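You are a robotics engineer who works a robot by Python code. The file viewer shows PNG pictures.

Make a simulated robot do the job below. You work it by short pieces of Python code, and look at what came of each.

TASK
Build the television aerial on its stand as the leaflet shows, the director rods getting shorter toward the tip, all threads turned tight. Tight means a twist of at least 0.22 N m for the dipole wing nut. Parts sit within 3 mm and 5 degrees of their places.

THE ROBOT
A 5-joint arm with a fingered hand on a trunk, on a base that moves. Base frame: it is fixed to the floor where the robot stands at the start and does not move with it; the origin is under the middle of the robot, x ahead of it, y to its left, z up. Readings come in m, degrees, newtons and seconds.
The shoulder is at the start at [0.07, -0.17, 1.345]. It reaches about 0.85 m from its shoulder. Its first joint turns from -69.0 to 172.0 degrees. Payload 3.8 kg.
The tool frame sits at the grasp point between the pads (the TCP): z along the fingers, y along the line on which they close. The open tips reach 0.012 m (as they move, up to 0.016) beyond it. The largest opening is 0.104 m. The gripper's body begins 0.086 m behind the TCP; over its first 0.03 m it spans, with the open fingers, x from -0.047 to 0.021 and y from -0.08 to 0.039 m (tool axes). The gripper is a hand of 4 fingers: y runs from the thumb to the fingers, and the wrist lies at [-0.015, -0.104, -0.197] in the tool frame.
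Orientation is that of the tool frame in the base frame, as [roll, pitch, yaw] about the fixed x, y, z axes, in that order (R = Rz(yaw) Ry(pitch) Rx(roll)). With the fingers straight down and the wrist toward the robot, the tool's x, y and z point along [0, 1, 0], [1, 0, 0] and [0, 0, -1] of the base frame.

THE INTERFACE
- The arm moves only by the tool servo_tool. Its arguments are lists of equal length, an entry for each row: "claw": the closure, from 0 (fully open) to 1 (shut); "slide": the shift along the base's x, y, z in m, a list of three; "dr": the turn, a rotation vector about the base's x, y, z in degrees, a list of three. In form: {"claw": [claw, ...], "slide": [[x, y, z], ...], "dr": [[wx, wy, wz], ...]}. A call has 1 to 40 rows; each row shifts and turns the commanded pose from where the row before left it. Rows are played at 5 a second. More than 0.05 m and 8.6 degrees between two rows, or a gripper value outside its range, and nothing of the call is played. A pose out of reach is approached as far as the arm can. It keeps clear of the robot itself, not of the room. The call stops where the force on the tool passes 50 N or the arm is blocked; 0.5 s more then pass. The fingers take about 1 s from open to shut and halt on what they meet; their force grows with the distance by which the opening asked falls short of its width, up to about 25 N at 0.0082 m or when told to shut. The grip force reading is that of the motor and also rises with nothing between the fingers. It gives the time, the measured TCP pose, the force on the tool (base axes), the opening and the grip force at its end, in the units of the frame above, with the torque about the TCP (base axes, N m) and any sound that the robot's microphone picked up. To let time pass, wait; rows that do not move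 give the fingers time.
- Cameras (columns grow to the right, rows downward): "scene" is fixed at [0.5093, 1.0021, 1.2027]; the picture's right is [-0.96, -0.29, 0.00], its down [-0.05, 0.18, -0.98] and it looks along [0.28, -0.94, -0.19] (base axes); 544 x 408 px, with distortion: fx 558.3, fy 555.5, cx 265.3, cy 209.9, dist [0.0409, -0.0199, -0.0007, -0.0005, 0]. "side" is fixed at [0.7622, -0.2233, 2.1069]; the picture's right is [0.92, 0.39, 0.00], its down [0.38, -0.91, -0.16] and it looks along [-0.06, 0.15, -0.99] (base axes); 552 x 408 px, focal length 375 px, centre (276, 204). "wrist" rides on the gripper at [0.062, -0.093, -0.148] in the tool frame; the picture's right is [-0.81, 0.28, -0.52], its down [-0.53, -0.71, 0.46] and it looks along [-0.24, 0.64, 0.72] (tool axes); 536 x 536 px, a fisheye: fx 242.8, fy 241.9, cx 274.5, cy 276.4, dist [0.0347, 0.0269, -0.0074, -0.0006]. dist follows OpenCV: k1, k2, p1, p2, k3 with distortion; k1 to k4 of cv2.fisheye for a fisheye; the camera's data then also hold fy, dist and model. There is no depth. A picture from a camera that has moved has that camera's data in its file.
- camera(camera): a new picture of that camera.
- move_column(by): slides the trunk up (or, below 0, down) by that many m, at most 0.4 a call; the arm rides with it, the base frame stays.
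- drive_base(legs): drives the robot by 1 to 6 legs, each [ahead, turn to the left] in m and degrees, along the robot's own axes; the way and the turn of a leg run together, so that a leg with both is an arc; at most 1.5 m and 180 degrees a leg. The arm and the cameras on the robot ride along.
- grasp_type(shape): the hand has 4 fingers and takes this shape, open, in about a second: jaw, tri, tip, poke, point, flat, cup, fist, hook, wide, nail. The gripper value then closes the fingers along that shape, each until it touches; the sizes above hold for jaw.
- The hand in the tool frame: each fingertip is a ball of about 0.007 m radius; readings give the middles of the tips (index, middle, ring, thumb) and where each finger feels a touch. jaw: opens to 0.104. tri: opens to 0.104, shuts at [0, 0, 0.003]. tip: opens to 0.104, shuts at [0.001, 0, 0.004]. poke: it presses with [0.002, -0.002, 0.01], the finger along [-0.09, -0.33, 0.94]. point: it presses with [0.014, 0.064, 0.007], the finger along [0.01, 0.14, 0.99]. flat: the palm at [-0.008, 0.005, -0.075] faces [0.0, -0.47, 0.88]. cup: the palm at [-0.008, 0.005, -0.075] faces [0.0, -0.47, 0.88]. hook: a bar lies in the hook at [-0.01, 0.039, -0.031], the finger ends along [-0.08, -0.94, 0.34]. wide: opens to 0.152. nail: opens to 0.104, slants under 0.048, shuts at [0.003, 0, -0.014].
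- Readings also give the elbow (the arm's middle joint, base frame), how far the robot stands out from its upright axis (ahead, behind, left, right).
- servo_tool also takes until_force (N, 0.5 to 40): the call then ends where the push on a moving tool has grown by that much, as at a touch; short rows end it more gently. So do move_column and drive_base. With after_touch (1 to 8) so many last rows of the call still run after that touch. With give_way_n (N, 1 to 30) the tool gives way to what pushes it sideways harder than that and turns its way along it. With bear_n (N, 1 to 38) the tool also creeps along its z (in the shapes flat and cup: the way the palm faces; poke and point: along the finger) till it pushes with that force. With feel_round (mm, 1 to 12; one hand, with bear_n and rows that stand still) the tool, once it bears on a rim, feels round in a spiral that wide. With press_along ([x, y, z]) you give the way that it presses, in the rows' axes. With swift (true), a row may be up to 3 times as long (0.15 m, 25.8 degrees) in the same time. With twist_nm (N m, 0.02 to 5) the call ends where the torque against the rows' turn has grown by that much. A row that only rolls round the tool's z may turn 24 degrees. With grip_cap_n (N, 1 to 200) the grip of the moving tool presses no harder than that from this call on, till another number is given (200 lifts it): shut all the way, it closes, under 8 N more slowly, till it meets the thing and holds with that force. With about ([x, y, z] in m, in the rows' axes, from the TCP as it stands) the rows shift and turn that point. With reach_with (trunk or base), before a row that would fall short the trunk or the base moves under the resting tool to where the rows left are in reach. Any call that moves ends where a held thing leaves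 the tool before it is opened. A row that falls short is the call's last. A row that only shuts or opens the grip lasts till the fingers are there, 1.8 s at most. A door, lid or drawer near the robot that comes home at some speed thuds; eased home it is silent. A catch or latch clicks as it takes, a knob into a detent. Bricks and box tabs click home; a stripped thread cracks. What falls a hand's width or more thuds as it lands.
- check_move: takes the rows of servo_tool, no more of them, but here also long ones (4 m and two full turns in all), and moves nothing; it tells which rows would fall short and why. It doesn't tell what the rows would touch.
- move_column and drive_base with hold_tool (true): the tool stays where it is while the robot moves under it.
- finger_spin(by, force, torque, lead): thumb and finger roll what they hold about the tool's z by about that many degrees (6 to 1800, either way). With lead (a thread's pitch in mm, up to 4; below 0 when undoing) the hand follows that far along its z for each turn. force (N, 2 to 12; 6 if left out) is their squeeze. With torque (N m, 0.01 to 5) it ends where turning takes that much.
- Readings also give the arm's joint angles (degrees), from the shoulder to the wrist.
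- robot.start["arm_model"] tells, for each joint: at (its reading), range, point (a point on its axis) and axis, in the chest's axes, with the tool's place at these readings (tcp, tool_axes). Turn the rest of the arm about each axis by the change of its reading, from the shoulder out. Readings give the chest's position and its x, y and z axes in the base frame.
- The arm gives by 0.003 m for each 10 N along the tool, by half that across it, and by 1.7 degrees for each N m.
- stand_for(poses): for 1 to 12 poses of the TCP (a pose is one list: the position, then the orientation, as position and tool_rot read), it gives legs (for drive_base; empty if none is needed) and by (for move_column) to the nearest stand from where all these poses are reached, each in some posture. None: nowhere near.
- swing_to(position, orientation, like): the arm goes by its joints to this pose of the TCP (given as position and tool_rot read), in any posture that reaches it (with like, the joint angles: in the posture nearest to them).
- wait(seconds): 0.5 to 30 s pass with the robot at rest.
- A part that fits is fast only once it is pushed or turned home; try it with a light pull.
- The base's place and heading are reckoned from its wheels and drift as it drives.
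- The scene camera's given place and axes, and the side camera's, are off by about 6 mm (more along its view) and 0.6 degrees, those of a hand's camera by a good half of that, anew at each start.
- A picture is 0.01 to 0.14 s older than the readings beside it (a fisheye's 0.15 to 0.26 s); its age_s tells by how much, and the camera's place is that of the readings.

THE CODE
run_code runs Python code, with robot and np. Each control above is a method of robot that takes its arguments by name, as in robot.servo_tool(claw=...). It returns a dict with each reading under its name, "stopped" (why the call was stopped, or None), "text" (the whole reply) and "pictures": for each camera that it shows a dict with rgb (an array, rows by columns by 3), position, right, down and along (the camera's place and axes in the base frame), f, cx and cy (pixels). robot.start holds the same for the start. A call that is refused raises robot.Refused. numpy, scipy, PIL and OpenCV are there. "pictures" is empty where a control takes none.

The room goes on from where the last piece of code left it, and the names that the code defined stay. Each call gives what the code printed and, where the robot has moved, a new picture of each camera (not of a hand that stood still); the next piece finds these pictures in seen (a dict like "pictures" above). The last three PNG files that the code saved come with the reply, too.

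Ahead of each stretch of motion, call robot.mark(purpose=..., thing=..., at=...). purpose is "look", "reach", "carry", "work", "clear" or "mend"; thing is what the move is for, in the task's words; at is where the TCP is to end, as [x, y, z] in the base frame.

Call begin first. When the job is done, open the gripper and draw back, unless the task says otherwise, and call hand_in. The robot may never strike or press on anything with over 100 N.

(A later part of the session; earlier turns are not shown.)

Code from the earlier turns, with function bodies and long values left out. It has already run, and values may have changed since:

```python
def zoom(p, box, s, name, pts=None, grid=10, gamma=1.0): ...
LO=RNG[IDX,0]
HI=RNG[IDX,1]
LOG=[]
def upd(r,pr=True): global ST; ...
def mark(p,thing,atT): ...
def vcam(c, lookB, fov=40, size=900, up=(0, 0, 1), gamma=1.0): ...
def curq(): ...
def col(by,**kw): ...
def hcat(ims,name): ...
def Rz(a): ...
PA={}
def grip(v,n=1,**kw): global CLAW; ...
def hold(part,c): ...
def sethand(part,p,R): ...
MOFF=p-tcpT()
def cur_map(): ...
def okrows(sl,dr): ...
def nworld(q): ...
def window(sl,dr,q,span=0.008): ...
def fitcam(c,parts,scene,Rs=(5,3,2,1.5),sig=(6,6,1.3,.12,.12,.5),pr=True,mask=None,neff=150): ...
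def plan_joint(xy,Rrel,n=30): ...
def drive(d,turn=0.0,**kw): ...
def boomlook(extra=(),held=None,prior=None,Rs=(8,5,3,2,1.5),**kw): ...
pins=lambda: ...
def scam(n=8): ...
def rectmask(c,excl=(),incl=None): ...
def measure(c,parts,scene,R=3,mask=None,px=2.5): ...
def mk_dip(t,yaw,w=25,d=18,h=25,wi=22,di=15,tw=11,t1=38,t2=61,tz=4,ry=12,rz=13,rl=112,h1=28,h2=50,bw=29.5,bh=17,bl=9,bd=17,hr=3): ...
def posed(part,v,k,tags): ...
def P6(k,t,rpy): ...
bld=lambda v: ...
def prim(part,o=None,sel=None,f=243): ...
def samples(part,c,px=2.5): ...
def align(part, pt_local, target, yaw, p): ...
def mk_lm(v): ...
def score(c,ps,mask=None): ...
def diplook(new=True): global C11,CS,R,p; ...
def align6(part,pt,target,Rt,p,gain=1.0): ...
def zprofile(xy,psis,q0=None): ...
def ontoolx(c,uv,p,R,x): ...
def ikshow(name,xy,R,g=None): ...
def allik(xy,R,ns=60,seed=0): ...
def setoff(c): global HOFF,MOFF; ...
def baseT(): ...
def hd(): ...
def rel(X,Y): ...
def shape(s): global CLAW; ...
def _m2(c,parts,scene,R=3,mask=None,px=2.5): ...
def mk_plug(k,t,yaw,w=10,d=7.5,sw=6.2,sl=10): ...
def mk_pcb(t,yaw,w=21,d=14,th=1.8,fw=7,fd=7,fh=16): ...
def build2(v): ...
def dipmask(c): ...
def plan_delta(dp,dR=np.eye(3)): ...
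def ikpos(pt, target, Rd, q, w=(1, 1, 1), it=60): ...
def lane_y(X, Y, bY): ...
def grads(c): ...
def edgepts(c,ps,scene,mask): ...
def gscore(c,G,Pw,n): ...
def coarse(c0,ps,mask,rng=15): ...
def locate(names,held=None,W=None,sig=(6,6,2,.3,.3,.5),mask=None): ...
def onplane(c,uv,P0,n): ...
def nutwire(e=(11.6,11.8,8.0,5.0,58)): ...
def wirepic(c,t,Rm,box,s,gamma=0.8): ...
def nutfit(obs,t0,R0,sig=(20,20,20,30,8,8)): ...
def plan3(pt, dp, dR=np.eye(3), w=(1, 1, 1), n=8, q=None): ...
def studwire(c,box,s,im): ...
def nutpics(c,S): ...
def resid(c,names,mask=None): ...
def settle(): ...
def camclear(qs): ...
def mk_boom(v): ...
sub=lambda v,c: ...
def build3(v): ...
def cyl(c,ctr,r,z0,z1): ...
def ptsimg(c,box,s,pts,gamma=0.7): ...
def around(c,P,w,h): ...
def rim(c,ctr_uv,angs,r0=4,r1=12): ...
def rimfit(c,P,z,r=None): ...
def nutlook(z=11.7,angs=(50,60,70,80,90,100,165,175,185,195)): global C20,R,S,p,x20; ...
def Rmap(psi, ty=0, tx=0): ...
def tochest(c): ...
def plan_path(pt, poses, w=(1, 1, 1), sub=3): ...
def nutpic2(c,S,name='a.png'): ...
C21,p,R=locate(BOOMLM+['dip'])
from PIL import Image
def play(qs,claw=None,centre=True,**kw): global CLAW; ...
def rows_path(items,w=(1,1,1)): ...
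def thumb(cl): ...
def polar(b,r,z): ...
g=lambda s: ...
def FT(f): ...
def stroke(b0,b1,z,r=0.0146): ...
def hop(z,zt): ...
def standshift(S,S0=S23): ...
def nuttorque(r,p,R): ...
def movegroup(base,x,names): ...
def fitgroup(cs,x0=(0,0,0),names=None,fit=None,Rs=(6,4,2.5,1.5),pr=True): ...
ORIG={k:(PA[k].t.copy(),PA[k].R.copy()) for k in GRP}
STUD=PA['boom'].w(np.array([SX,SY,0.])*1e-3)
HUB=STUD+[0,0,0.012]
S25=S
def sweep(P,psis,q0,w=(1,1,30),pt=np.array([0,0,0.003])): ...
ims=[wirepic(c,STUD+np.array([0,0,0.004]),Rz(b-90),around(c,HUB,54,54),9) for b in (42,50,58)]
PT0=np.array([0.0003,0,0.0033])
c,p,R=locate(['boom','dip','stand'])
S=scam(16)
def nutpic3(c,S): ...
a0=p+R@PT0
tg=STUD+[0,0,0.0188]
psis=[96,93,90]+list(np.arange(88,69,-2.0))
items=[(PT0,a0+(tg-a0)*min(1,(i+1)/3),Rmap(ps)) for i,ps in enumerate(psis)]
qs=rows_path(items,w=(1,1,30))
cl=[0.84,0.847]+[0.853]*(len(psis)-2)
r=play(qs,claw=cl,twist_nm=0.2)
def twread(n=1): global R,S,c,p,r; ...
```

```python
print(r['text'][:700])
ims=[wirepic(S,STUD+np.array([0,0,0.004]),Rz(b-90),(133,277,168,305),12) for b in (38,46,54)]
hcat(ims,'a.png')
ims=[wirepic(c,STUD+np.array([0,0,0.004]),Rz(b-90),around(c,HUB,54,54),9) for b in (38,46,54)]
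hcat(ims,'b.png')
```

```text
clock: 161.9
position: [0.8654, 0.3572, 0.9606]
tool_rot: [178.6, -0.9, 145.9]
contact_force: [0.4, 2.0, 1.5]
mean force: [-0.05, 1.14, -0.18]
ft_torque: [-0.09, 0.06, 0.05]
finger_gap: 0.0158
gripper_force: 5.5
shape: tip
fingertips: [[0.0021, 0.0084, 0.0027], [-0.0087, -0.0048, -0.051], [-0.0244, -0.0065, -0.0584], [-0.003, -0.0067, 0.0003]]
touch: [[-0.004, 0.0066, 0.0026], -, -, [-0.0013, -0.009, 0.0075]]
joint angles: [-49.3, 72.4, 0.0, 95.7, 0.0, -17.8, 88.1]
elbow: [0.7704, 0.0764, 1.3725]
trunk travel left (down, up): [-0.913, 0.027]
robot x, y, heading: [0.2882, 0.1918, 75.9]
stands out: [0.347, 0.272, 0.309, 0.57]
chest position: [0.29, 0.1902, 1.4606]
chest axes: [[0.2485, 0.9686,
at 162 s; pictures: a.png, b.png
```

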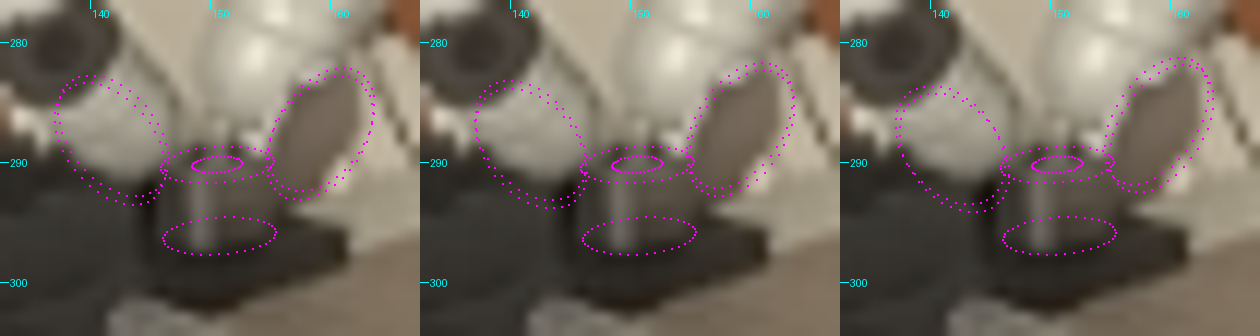

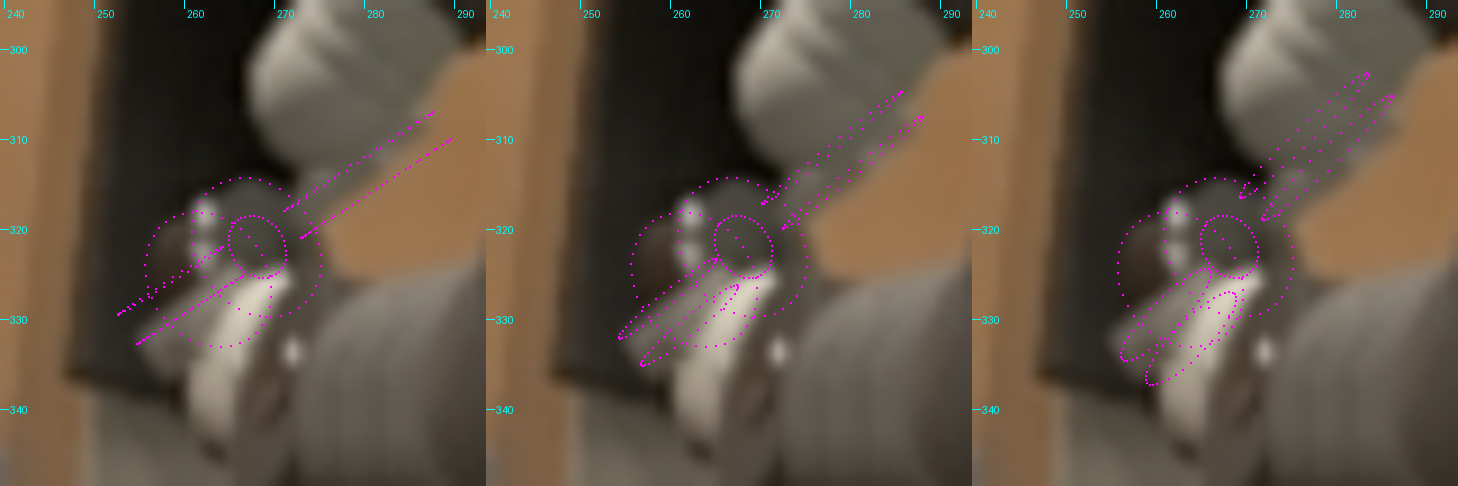

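```python
fP,fR=tochest(c); a0=p+R@PT0
items=[(PT0,STUD+[0,0.0005,0.019],Rmap(77)),(PT0,STUD+[0,0.0005,0.0195],Rmap(84)),(PT0,STUD+[0,0,0.0195],Rmap(91)),(PT0,STUD+[0,0,0.019],Rmap(97)),(PT0,STUD+[0,0,0.018],Rmap(99)),(PT0,STUD+[0,0,0.016],Rmap(99)),(PT0,STUD+[0,0,0.0138],Rmap(99))]
qs=rows_path(items,w=(1,1,30))
mark('mend','dipole wing nut',STUD+[0,0,0.017]-MOFF)
r=play(qs,claw=[0.82,0.82,0.82,0.83,0.84,0.84,0.84]); QC=qs[-1].copy() if r['stopped'] is None else curq()
twread()
```

```text
orientation gives: max [6.1 4.6 0. ] last [-6.1 -4.6  0. ]
t 163.7 stop: None | T [0.7398 0.57   0.9559] rot [174.0, 4.0, 173.8] F [0.8, -0.9, 0.0] tq [0.03, -0.01, 0.0] gap 0.0151 gf 0.1
score 0.65 d [ 9.51 -3.95 -1.3  -0.06 -0.49 -0.65] TCP map [745.  564.7 961. ] psi 98.84 tilt [3.61 6.42]
shift px (post top, stand plate, boom tip, box) [[-0.04, -0.01], [0.01, 0.03], [-0.04, -0.0], [-0.01, -0.07]]
F [-0.2  -0.26 -0.19] Tz [-0.03] about stud -0.030 TCP-stud [-0.6 -0.1 13.4] [-0.0003, 0.0161, 0.0042] [-0.0001, -0.0172, 0.0028] None gf 0.1
at 164 s; pictures: scene, wrist, side, a.png
```

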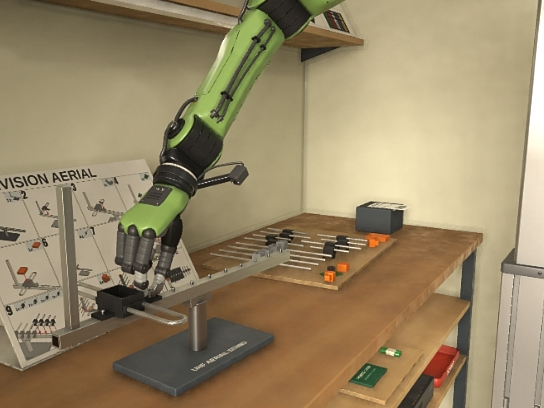

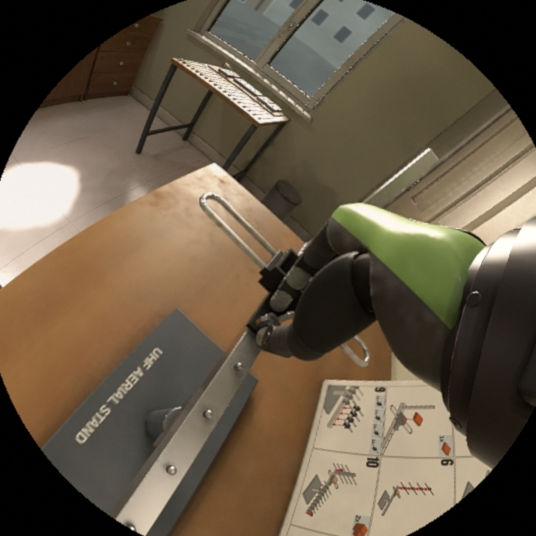

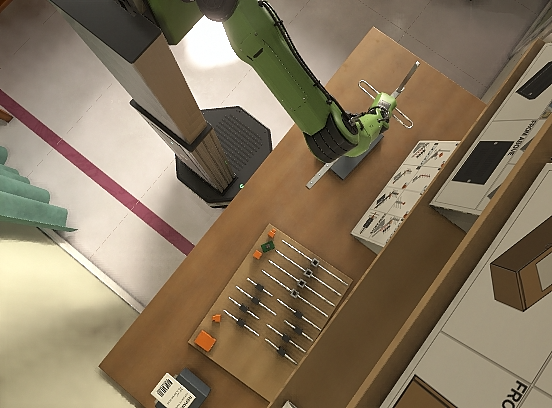

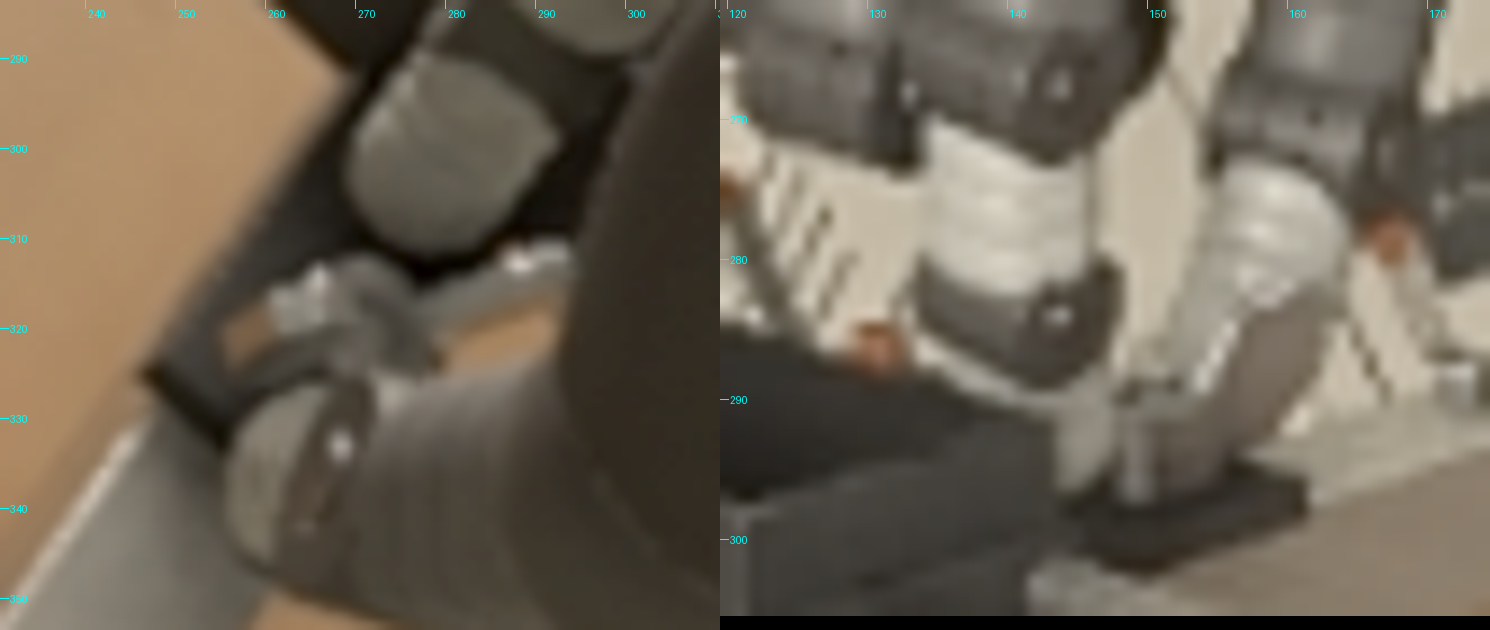

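```python
fP,fR=tochest(c)
TG=STUD+[-0.0002,0,0.0133]
items=[(PT0,TG,Rmap(ps)) for ps in (96,93,90.5,90,90,90)]
qs=rows_path(items,w=(1,1,30))
mark('work','dipole wing nut',STUD+[0,0,0.017]-MOFF)
r=play(qs,claw=[0.855,0.87,0.89,0.93,0.97,0.97]); QC=qs[-1].copy() if r['stopped'] is None else curq()
twread()
```

```text
orientation gives: max [5.3 3.5 0. ] last [-4.  -1.7  0. ]
t 166.3 stop: None | T [0.7428 0.5718 0.9579] rot [175.8, 1.4, 165.3] F [-1.4, -0.9, 8.2] tq [-0.04, 0.02, 0.04] gap 0.0069 gf 13.0
score 0.66 d [ 9.34 -3.01 -0.71  0.02 -0.35 -0.57] TCP map [745.4 566.5 963.6] psi 90.01 tilt [1.98 4.14]
shift px (post top, stand plate, boom tip, box) [[-0.04, -0.01], [0.01, 0.02], [-0.04, -0.0], [0.06, -0.04]]
F [ 0.38 -0.58  9.37] Tz [-0.01] about stud -0.010 TCP-stud [-0.3  1.6 16. ] [0.0019, 0.0038, 0.0022] [-0.0028, -0.0059, 0.0009] [[0.0014, 0.0019, 0.0056], None, None, [0.0007, -0.0065, 0.0062]] gf 10.1
at 167 s; pictures: scene, wrist, side, a.png
```

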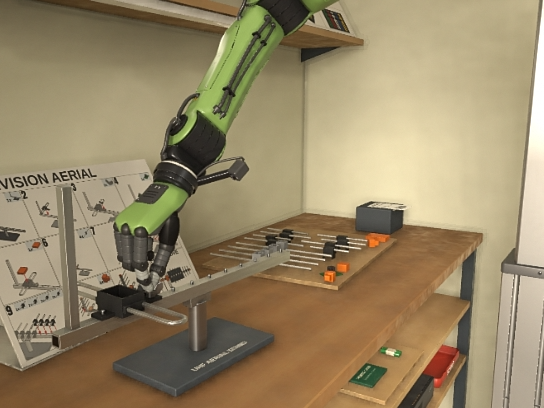

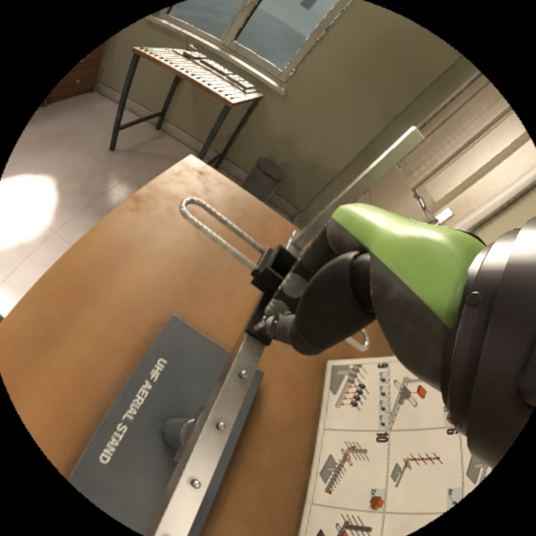

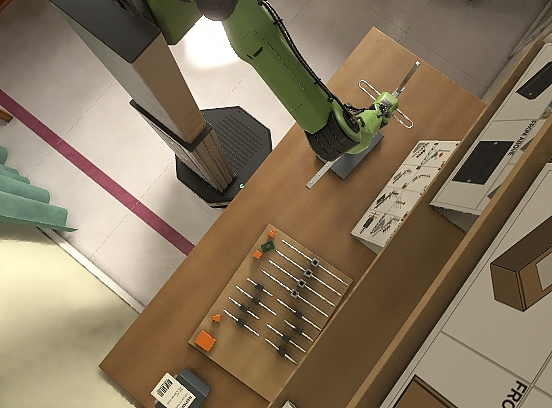

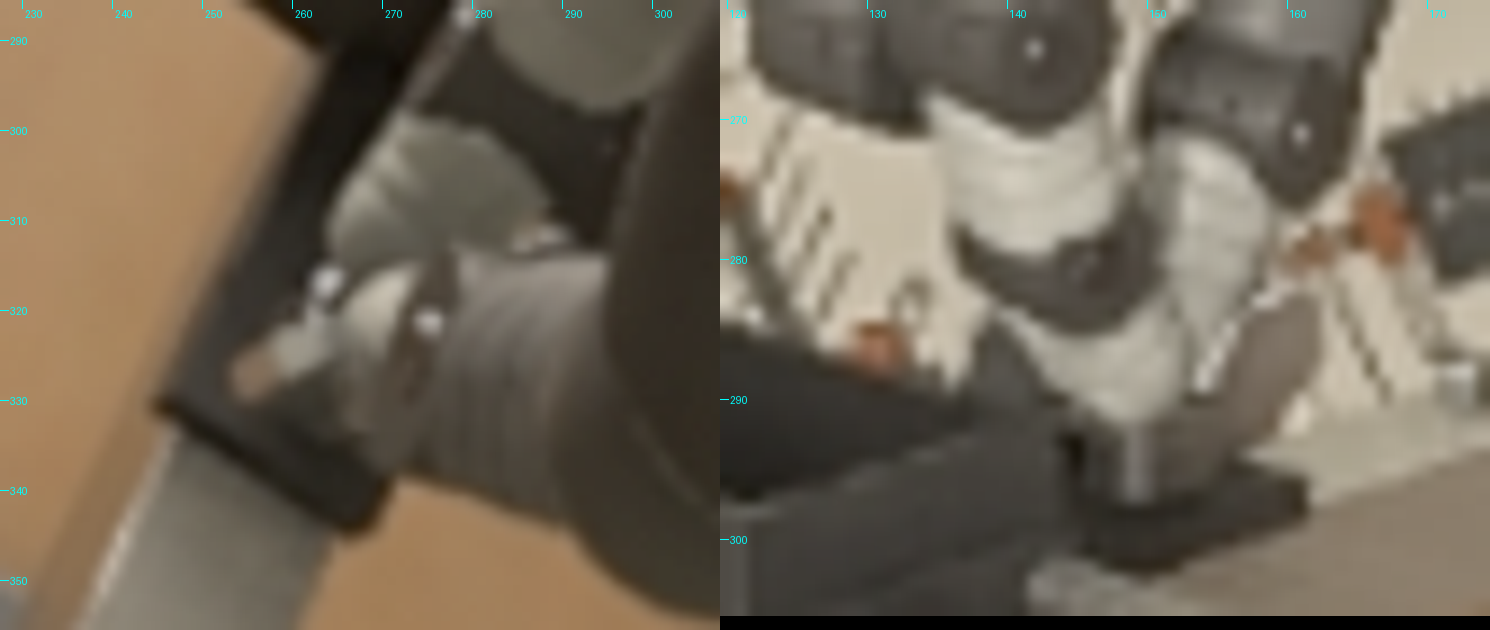

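```python
items=[(PT0,STUD+[0,-0.0003,z],Rmap(ps)) for ps,z in ((90,0.017),(92,0.0185),(95,0.0185),(97,0.017),(97,0.015),(96,0.0148))]
qs=rows_path(items,w=(1,1,30))
mark('mend','dipole wing nut',STUD+[0,0,0.018]-MOFF)
r=play(qs,claw=[0.83,0.83,0.83,0.84,0.85,0.858],grip_cap_n=7); QC=qs[-1].copy() if r['stopped'] is None else curq()
twread()
for xr in (0.0,0.1,0.2,0.3):
    for z in (-0.524,-0.47):
        o=sweep(np.array([xr,-0.5148,z]),range(90,151,10),QC)
        print('x',xr,'z',z,' '.join('%d:(%.0f,%.0f)%s'%(a,e[0],e[1],'!' if (q<LO).any() or (q>HI).any() else '') for a,q,e in o))
```

```text
orientation gives: max [5.1 3.5 0. ] last [-4.9 -3.2  0. ]
t 168.4 stop: None | T [0.743  0.5701 0.958 ] rot [174.8, 2.8, 171.2] F [-0.5, 0.5, 0.1] tq [-0.03, 0.01, 0.0] gap 0.0149 gf 0.1
score 0.67 d [ 9.53 -5.28 -0.52 -0.07 -0.5  -0.57] TCP map [746.6 564.7 962.5] psi 96.01 tilt [2.81 5.22]
shift px (post top, stand plate, boom tip, box) [[-0.04, -0.01], [0.01, 0.02], [-0.04, -0.0], [-0.03, -0.08]]
F [ 0.39 -0.03 -0.2 ] Tz [-0.01] about stud -0.010 TCP-stud [ 0.9 -0.2 15. ] [-0.0006, 0.0144, 0.0043] [0.0004, -0.0165, 0.0036] None gf 0.1
x 0.0 z -0.524 90:(-0,24) 100:(-3,18) 110:(-4,12)! 120:(-3,6)! 130:(-1,2)! 140:(2,-2)! 150:(5,-4)!
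x 0.0 z -0.47 90:(-35,-2)! 100:(-12,29) 110:(-12,22) 120:(-12,16)! 130:(-11,11)! 140:(-9,7)! 150:(-8,4)!
x 0.1 z -0.524 90:(5,22) 100:(1,18) 110:(-2,12) 120:(-2,6)! 130:(-1,1)! 140:(2,-3)! 150:(5,-5)!
x 0.1 z -0.47 90:(-1,38) 100:(-6,32) 110:(-9,25) 120:(-10,19) 130:(-10,13)! 140:(-9,9)! 150:(-8,5)!
x 0.2 z -0.524 90:(8,10) 100:(3,8) 110:(1,3) 120:(-0,-2) 130:(1,-8) 140:(4,-13) 150:(8,-17)
x 0.2 z -0.47 90:(5,31) 100:(-0,26) 110:(-4,21) 120:(-5,15) 130:(-5,9) 140:(-4,5)! 150:(-3,2)!
x 0.3 z -0.524 90:(-7,-3) 100:(-9,-7) 110:(-10,-13) 120:(-10,-21) 130:(-7,-29) 140:(-2,-37) 150:(5,-45)
x 0.3 z -0.47 90:(6,14) 100:(2,10) 110:(0,5) 120:(0,-0) 130:(2,-5) 140:(5,-8) 150:(10,-8)
at 169 s; pictures: scene, wrist, side, a.png
```

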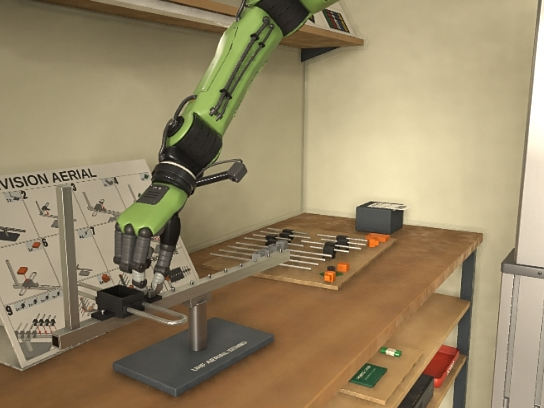

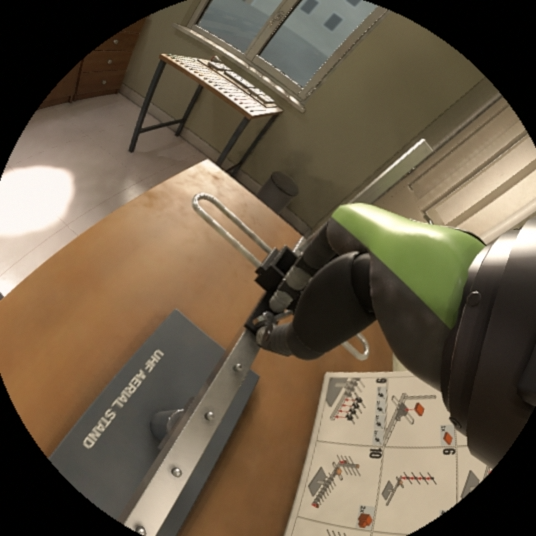

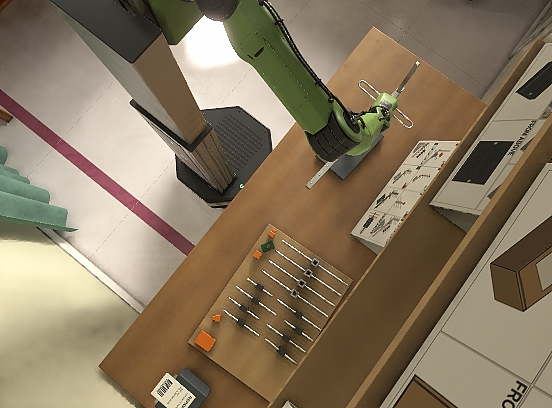

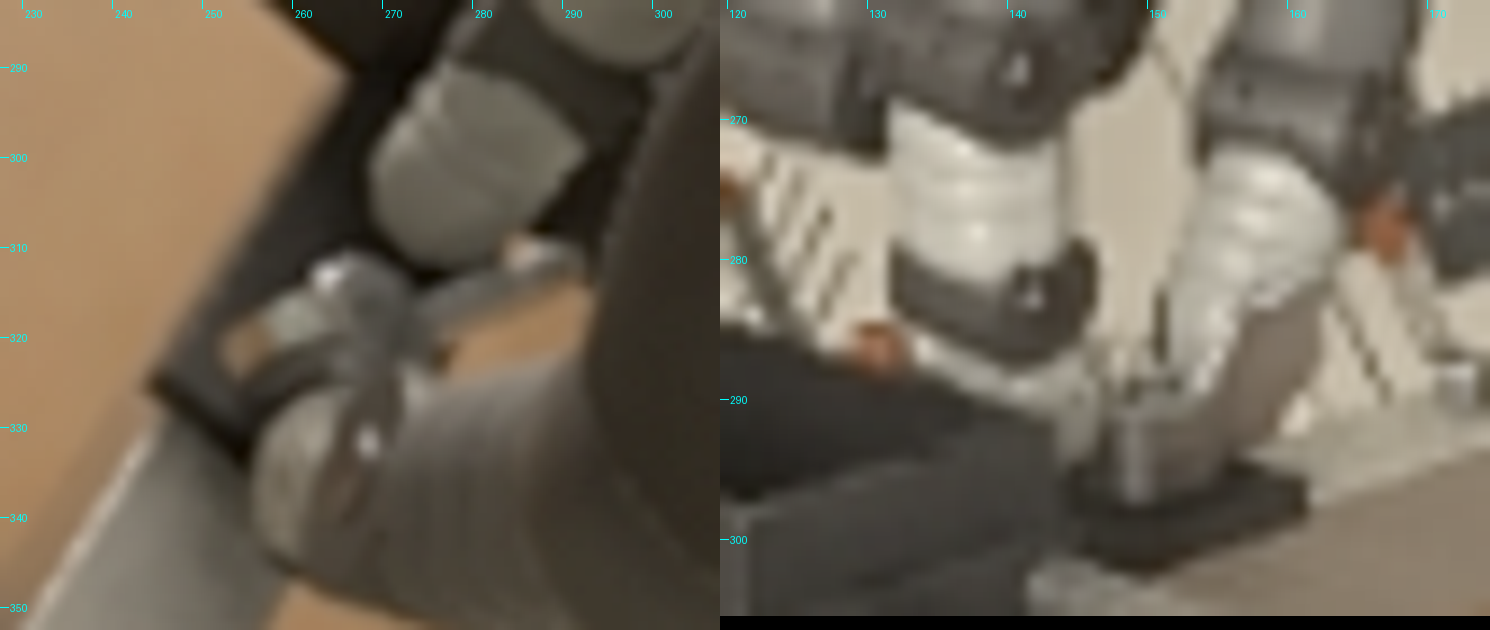

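```python
fP,fR=tochest(c)
items=[(PT0,STUD+[0,-0.0003,0.0143],Rmap(ps)) for ps in np.arange(93,38,-3.0)]
qs=rows_path(items,w=(1,1,30))
mark('work','dipole wing nut',STUD+[0,0,0.017]-MOFF)
r=play(qs,claw=[0.858]*len(items),twist_nm=0.28,grip_cap_n=7); QC=qs[-1].copy() if r['stopped'] is None else curq()
print(r['text'])
twread()
```

```text
orientation gives: max [4.9 2.4 0. ] last [-4.9  1.1 -0. ]
centred by [ 0.   0.1 -0. ]
t 174.9 stop: None | T [0.7397 0.5702 0.9572] rot [175.3, -1.8, 114.9] F [-0.4, 2.6, 1.7] tq [0.0, 0.01, 0.21] gap 0.0125 gf 1.2
clock: 174.9
position: [0.863, 0.3572, 0.9572]
tool_rot: [175.3, -1.8, 114.9]
contact_force: [-0.4, 2.6, 1.7]
ft_torque: [0.0, 0.01, 0.21]
finger_gap: 0.0125
gripper_force: 1.2
shape: tip
fingertips: [[0.0012, 0.014, 0.0038], [-0.008, -0.0035, -0.0488], [-0.0253, -0.0071, -0.0572], [-0.0055, -0.0154, 0.0028]]
touch: [[-0.0027, 0.0134, 0.0037], -, -, [0.0003, -0.0141, 0.0009]]
joint angles: [-40.1, 60.4, 0.0, 103.3, 0.0, -48.5, 98.2]
elbow: [0.7384, 0.0607, 1.312]
joints allow a turn about the tool's z of: [0.0, 0.0]
trunk travel left (down, up): [-0.913, 0.027]
robot x, y, heading: [0.2882, 0.1918, 75.9]
stands out: [0.34, 0.272, 0.309, 0.564]
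chest position: [0.29, 0.1892, 1.46]
chest axes: [[0.2487, 0.9686, -0.0004], [-0.9686, 0.2487, 0.0], [0.0001, 0.0004, 1.0]]
score 0.60 d [ 8.73 -6.5  -1.   -0.1  -0.21 -0.44] TCP map [743.7 566.3 962.8] psi 39.44 tilt [2.76 4.22]
shift px (post top, stand plate, boom tip, box) [[-0.03, -0.01], [-0.0, 0.02], [0.01, 0.02], [-0.2, 0.03]]
F [-0.81  2.69  1.38] Tz [0.19] about stud 0.186 TCP-stud [-1.9  1.6 15.2] [0.0012, 0.014, 0.0038] [-0.0055, -0.0154, 0.0028] [[-0.003, 0.013, 0.0041], None, None, [0.0001, -0.0141, 0.0015]] gf 0.3
at 175 s; pictures: scene, wrist, side, a.png
```

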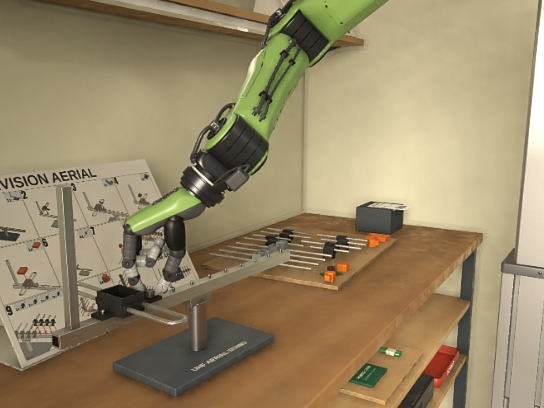

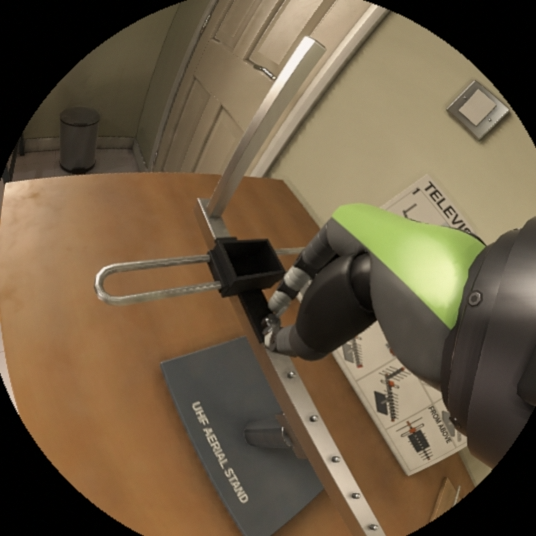

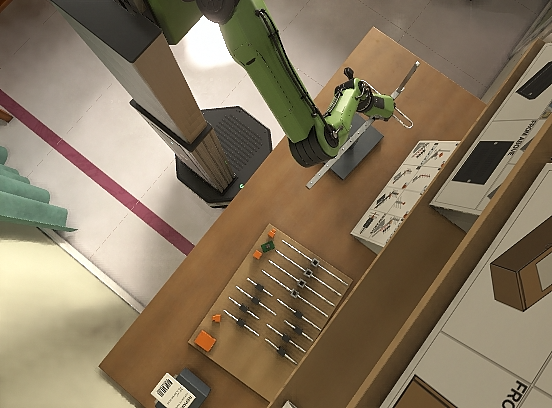

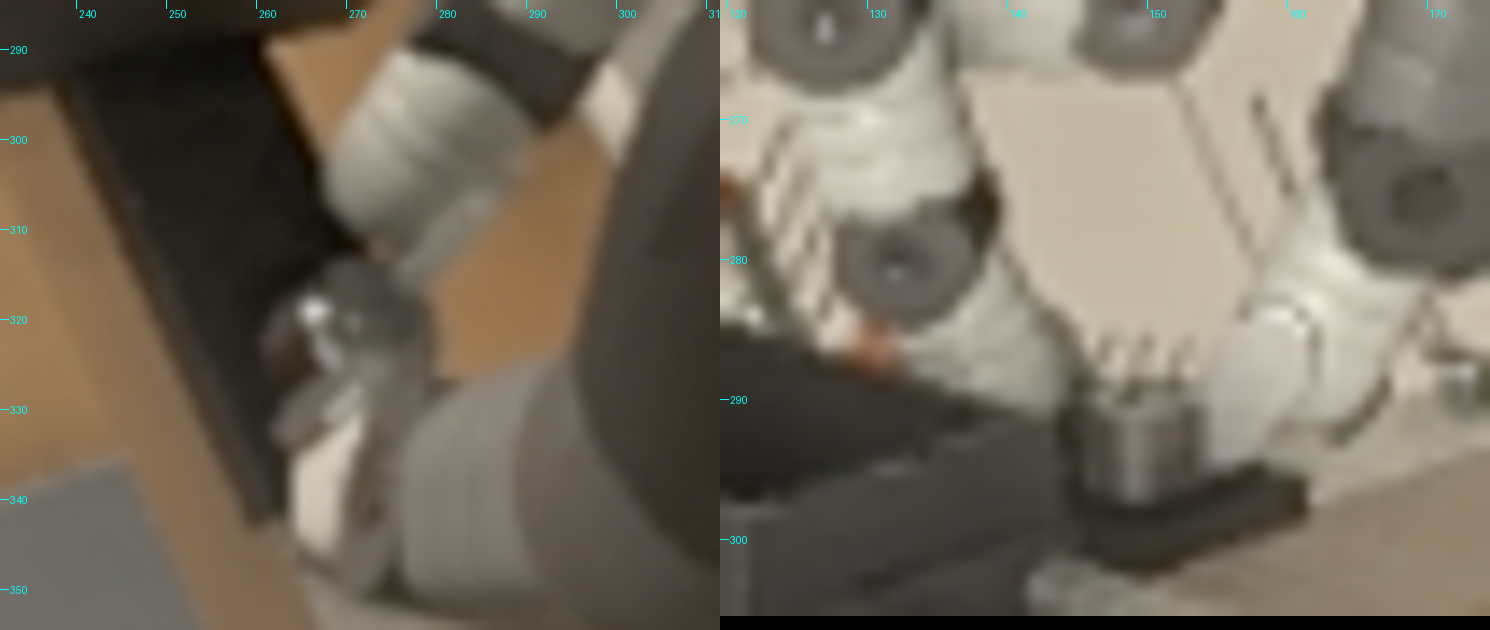

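```python
psis=np.arange(36,-19,-3.0)
items=[(PT0,STUD+[0,-0.0003,0.0143]+Rz(ps)@np.array([0,0.0018*min(1,(39-ps)/30),0]),Rmap(ps)) for ps in psis]
qs=rows_path(items,w=(1,1,30))
mark('work','dipole wing nut',STUD+[0,0,0.017]-MOFF)
r=play(qs,claw=[0.858]*len(items),twist_nm=0.11,grip_cap_n=7); QC=qs[-1].copy() if r['stopped'] is None else curq()
twread(2)
```

```text
orientation gives: max [6.  1.1 0. ] last [-5.5  0.3 -0. ]
t 180.6 stop: stopped in row 17: the torque grew by the amount asked; the commanded pose is now the measured one | T [0.7403 0.5732 0.9568] rot [174.5, -0.8, 68.6] F [1.6, 2.5, -0.1] tq [-0.05, 0.04, 0.23] gap 0.0122 gf 0.3
score 0.59 d [ 6.66 -9.4  -2.79 -0.29  0.15 -0.4 ] TCP map [745.6 569.6 961.9] psi -6.72 tilt [ 5.34 -0.42]
shift px (post top, stand plate, boom tip, box) [[-0.0, 0.01], [0.01, 0.03], [-0.03, -0.02], [-0.13, -0.01]]
F [0.64 1.95 0.76] Tz [0.28, 0.25] about stud 0.262 TCP-stud [ 0.4  4.8 14.3] [0.0012, 0.014, 0.0038] [-0.0079, -0.0173, 0.0022] [[-0.0031, 0.014, 0.0033], None, None, [-0.0037, -0.0167, 0.0029]] gf 0.8
at 182 s; pictures: scene, wrist, side, a.png
```

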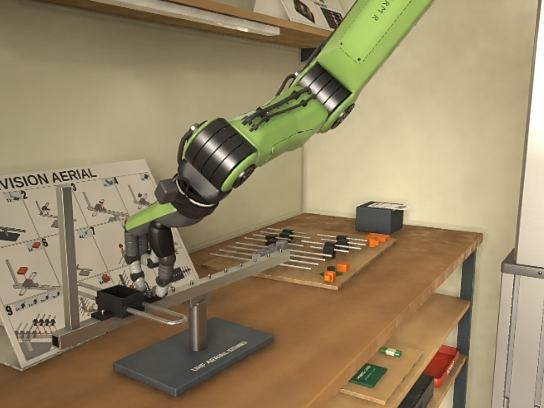

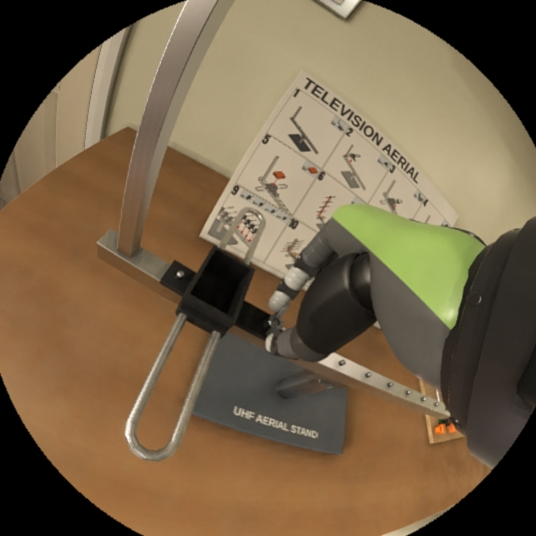

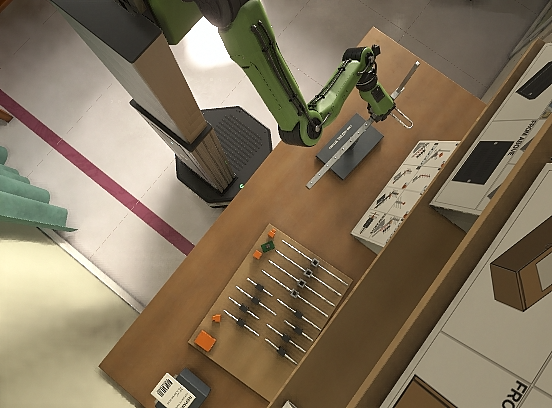

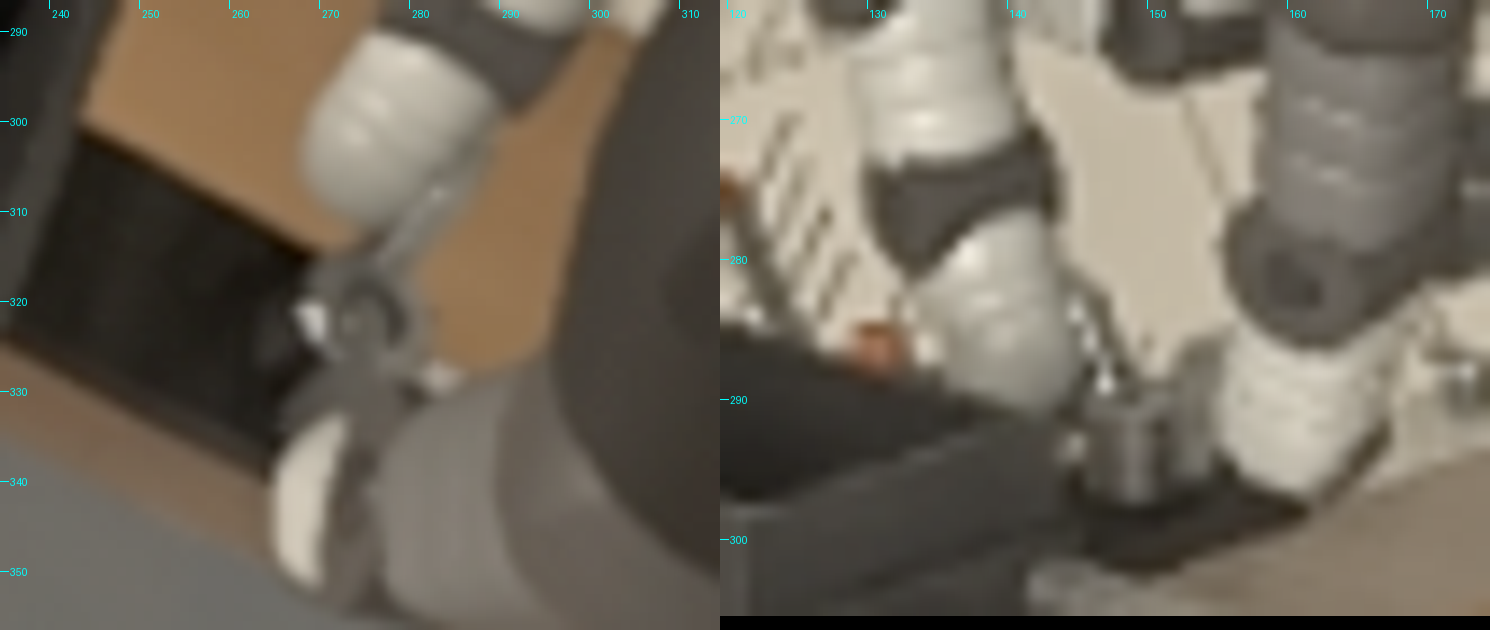

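```python
fP,fR=tochest(c); a0=p+R@PT0-STUD; print(np.round(a0*1000,1))
psis=np.arange(-9.5,-30,-2.5)
items=[(PT0,STUD+Rz(ps+6.7)@a0+Rz(ps)@np.array([0.0008,0.0003,0])*min(1,(i+1)/3),Rmap(ps)) for i,ps in enumerate(psis)]
qs=rows_path(items,w=(1,1,30))
mark('work','dipole wing nut',STUD+[0,0,0.017]-MOFF)
r=play(qs,claw=[0.868]+[0.878]*(len(items)-1),grip_cap_n=7); QC=qs[-1].copy() if r['stopped'] is None else curq()
twread(2)
```

```text
[ 0.4  4.8 14.3]
orientation gives: max [6.  0.6 0. ] last [-6.   0.6 -0. ]
t 183.9 stop: None | T [0.7414 0.5717 0.9572] rot [173.8, -0.8, 45.9] F [-5.3, 0.7, -0.6] tq [-0.01, 0.03, 0.41] gap 0.015 gf 6.7
score 0.61 d [ 7.14 -8.82 -2.45 -0.32  0.06 -0.31] TCP map [748.2 568.  961.7] psi -29.85 tilt [ 5.8 -2.5]
shift px (post top, stand plate, boom tip, box) [[0.0, 0.01], [0.01, 0.04], [0.0, 0.0], [-0.11, -0.01]]
F [-2.33 -0.97 -0.24] Tz [0.15, 0.12] about stud 0.139 TCP-stud [ 3.1  3.  14.2] [0.0025, 0.0104, 0.0027] [-0.006, -0.0127, 0.0016] [[-0.0021, 0.008, 0.0034], None, None, [-0.001, -0.0131, -0.0004]] gf 4.2
at 185 s; pictures: scene, wrist, side, a.png
```

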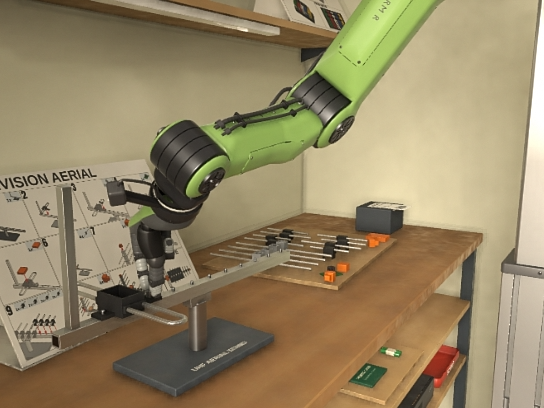

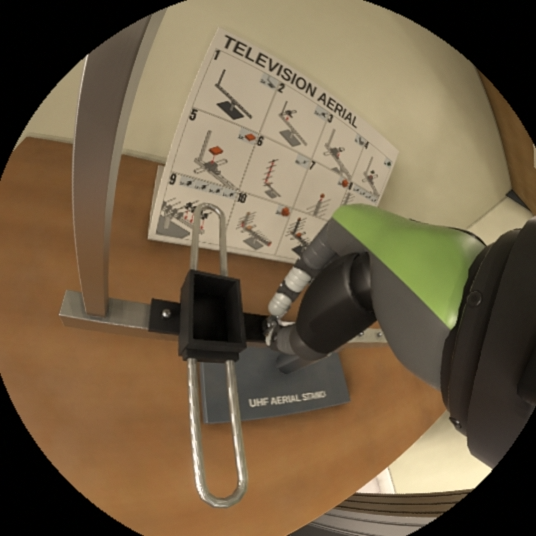

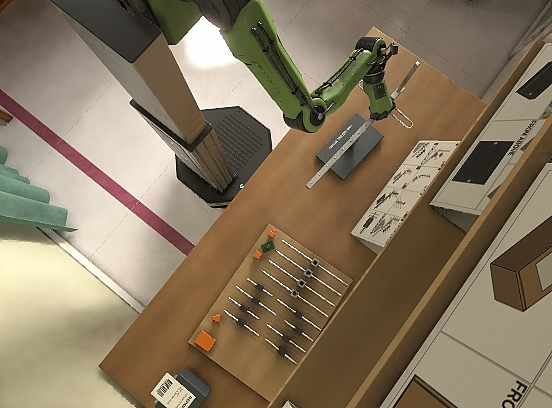

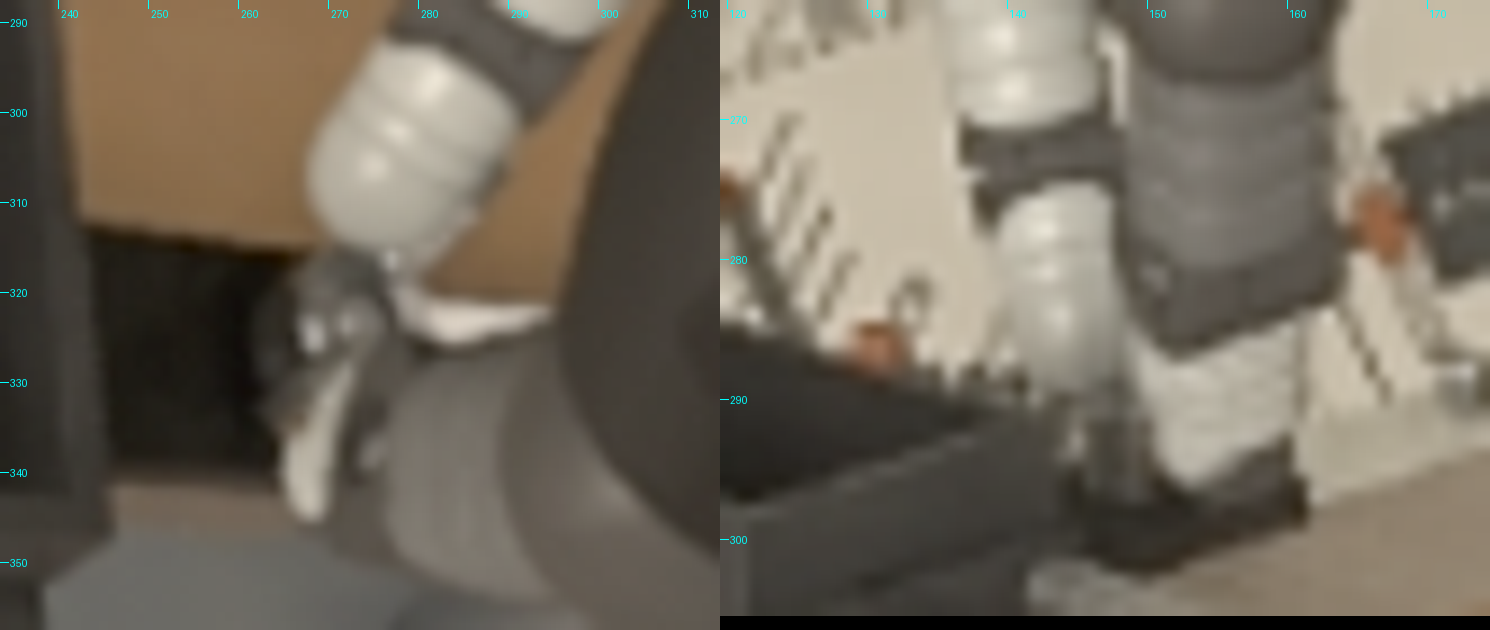

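```python
keys=set()
for l in LOG: keys|=set(l.keys())
print(keys)
for l in LOG:
    if 'sound' in l.get('text','').lower() or 'crack' in l.get('text','').lower() or 'click' in l.get('text','').lower(): print(l['clock'],[x for x in l['text'].split('\n') if 'sound' in x.lower() or 'crack' in x or 'click' in x])
print(PA['pcb'].info())
ims=[]
for k in ['C9','C13','C14','C16']:
    cc=globals()[k]; v=vcam(cc,PA['pcb'].t+[0,0,0.006],fov=24,size=400,up=(0,0,1),gamma=0.8); ims.append(Image.fromarray(v['rgb']))
hcat(ims,'a.png')
zoom(scam(16),(305,255,365,295),20,'b.png',gamma=0.8)
print(PA['leaf'].info())
```

```text
{'position', 'joint angles', 'robot x, y, heading', 'stands out', 'shape', 'stopped in row 9', 'stopped in row 17', 'fingers rolled', 'contact_force', 'strokes', 'stopped in row 20', 'ft_torque', 'gripper_force', 'chest axes', 'finger_gap', 'fingertips', 'clock', 'chest position', 'stopped in row 12', 'text', 'mean force', "joints allow a turn about the tool's z of", 'tool_rot', 'trunk travel left (down, up)', 'touch', 'stopped', 'out of reach, approached as far as the arm can', 'elbow'}
pcb t=[734.6  18.2 835.8] rpy=[ 0.    0.   62.31]
leaf t=[0. 0. 0.] rpy=[0. 0. 0.]
at 185 s; pictures: a.png, b.png
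```

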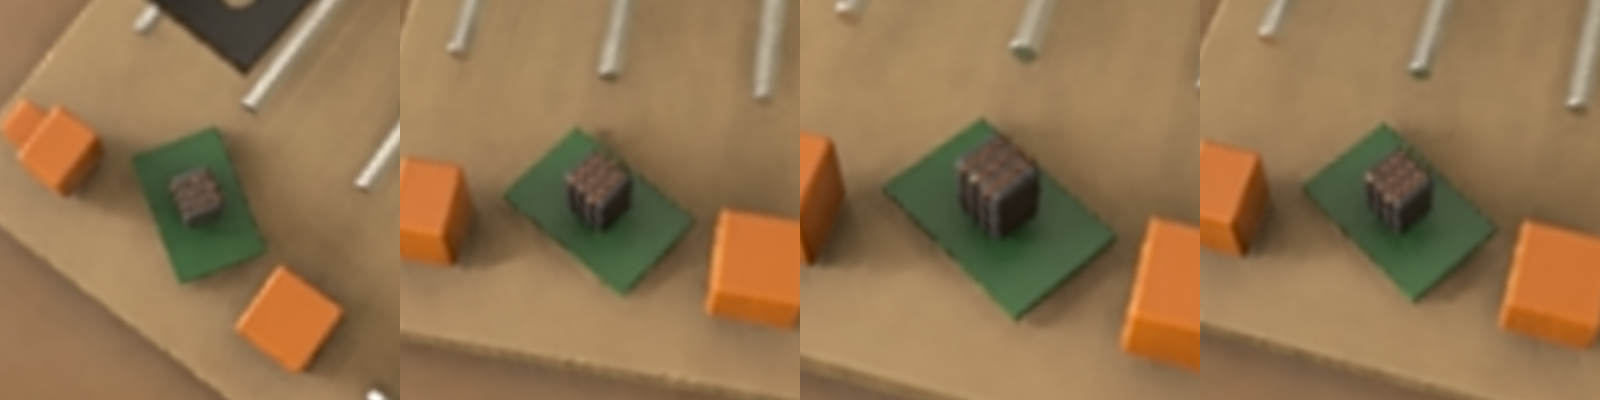

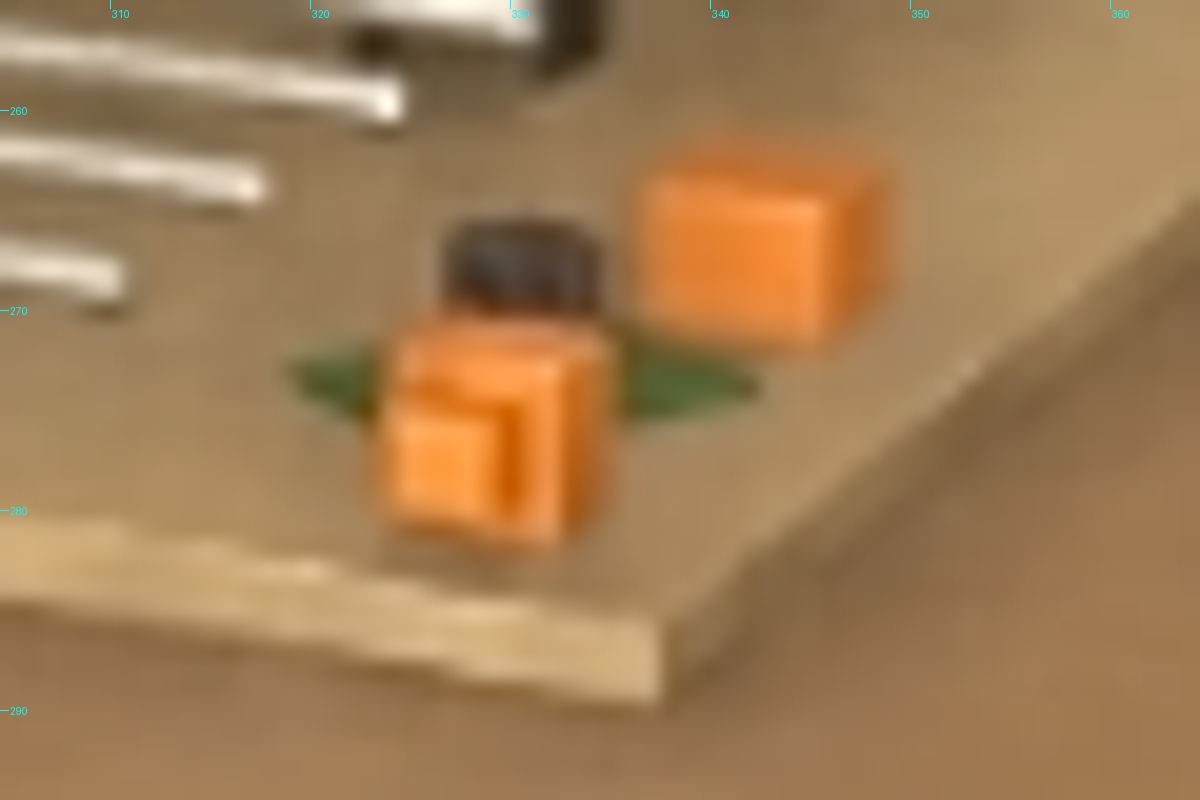

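```python
print({k:(np.round(v,4) if isinstance(v,np.ndarray) and v.size<80 else type(v)) for k,v in vars(PA['dip']).items()})
print(vars(PA['pcb']).keys())
v=vcam(C21,ORIG['dip'][0]+[0,0,0.015],fov=32,size=700,up=(1,0,0),gamma=0.45); Image.fromarray(v['rgb']).save('a.png')
v=vcam(c,PA['dip'].t+[0,0,0.015],fov=32,size=700,up=(1,0,0),gamma=0.45); Image.fromarray(v['rgb']).save('b.png')
```

```text
{'name': <class 'str'>, 't': array([0.7497, 0.6156, 0.9435]), 'R': array([[ 0.9965,  0.084 ,  0.0045],
       [-0.084 ,  0.9965,  0.0018],
       [-0.0043, -0.0022,  1.    ]]), 'boxes': <class 'list'>, 'rods': <class 'list'>, 'segs': <class 'list'>, 'circs': <class 'list'>, 'tags': <class 'NoneType'>, '_sel': <class 'list'>}
dict_keys(['name', 't', 'R', 'boxes', 'rods', 'segs', 'circs', '_sel'])
at 185 s; pictures: a.png, b.png
```

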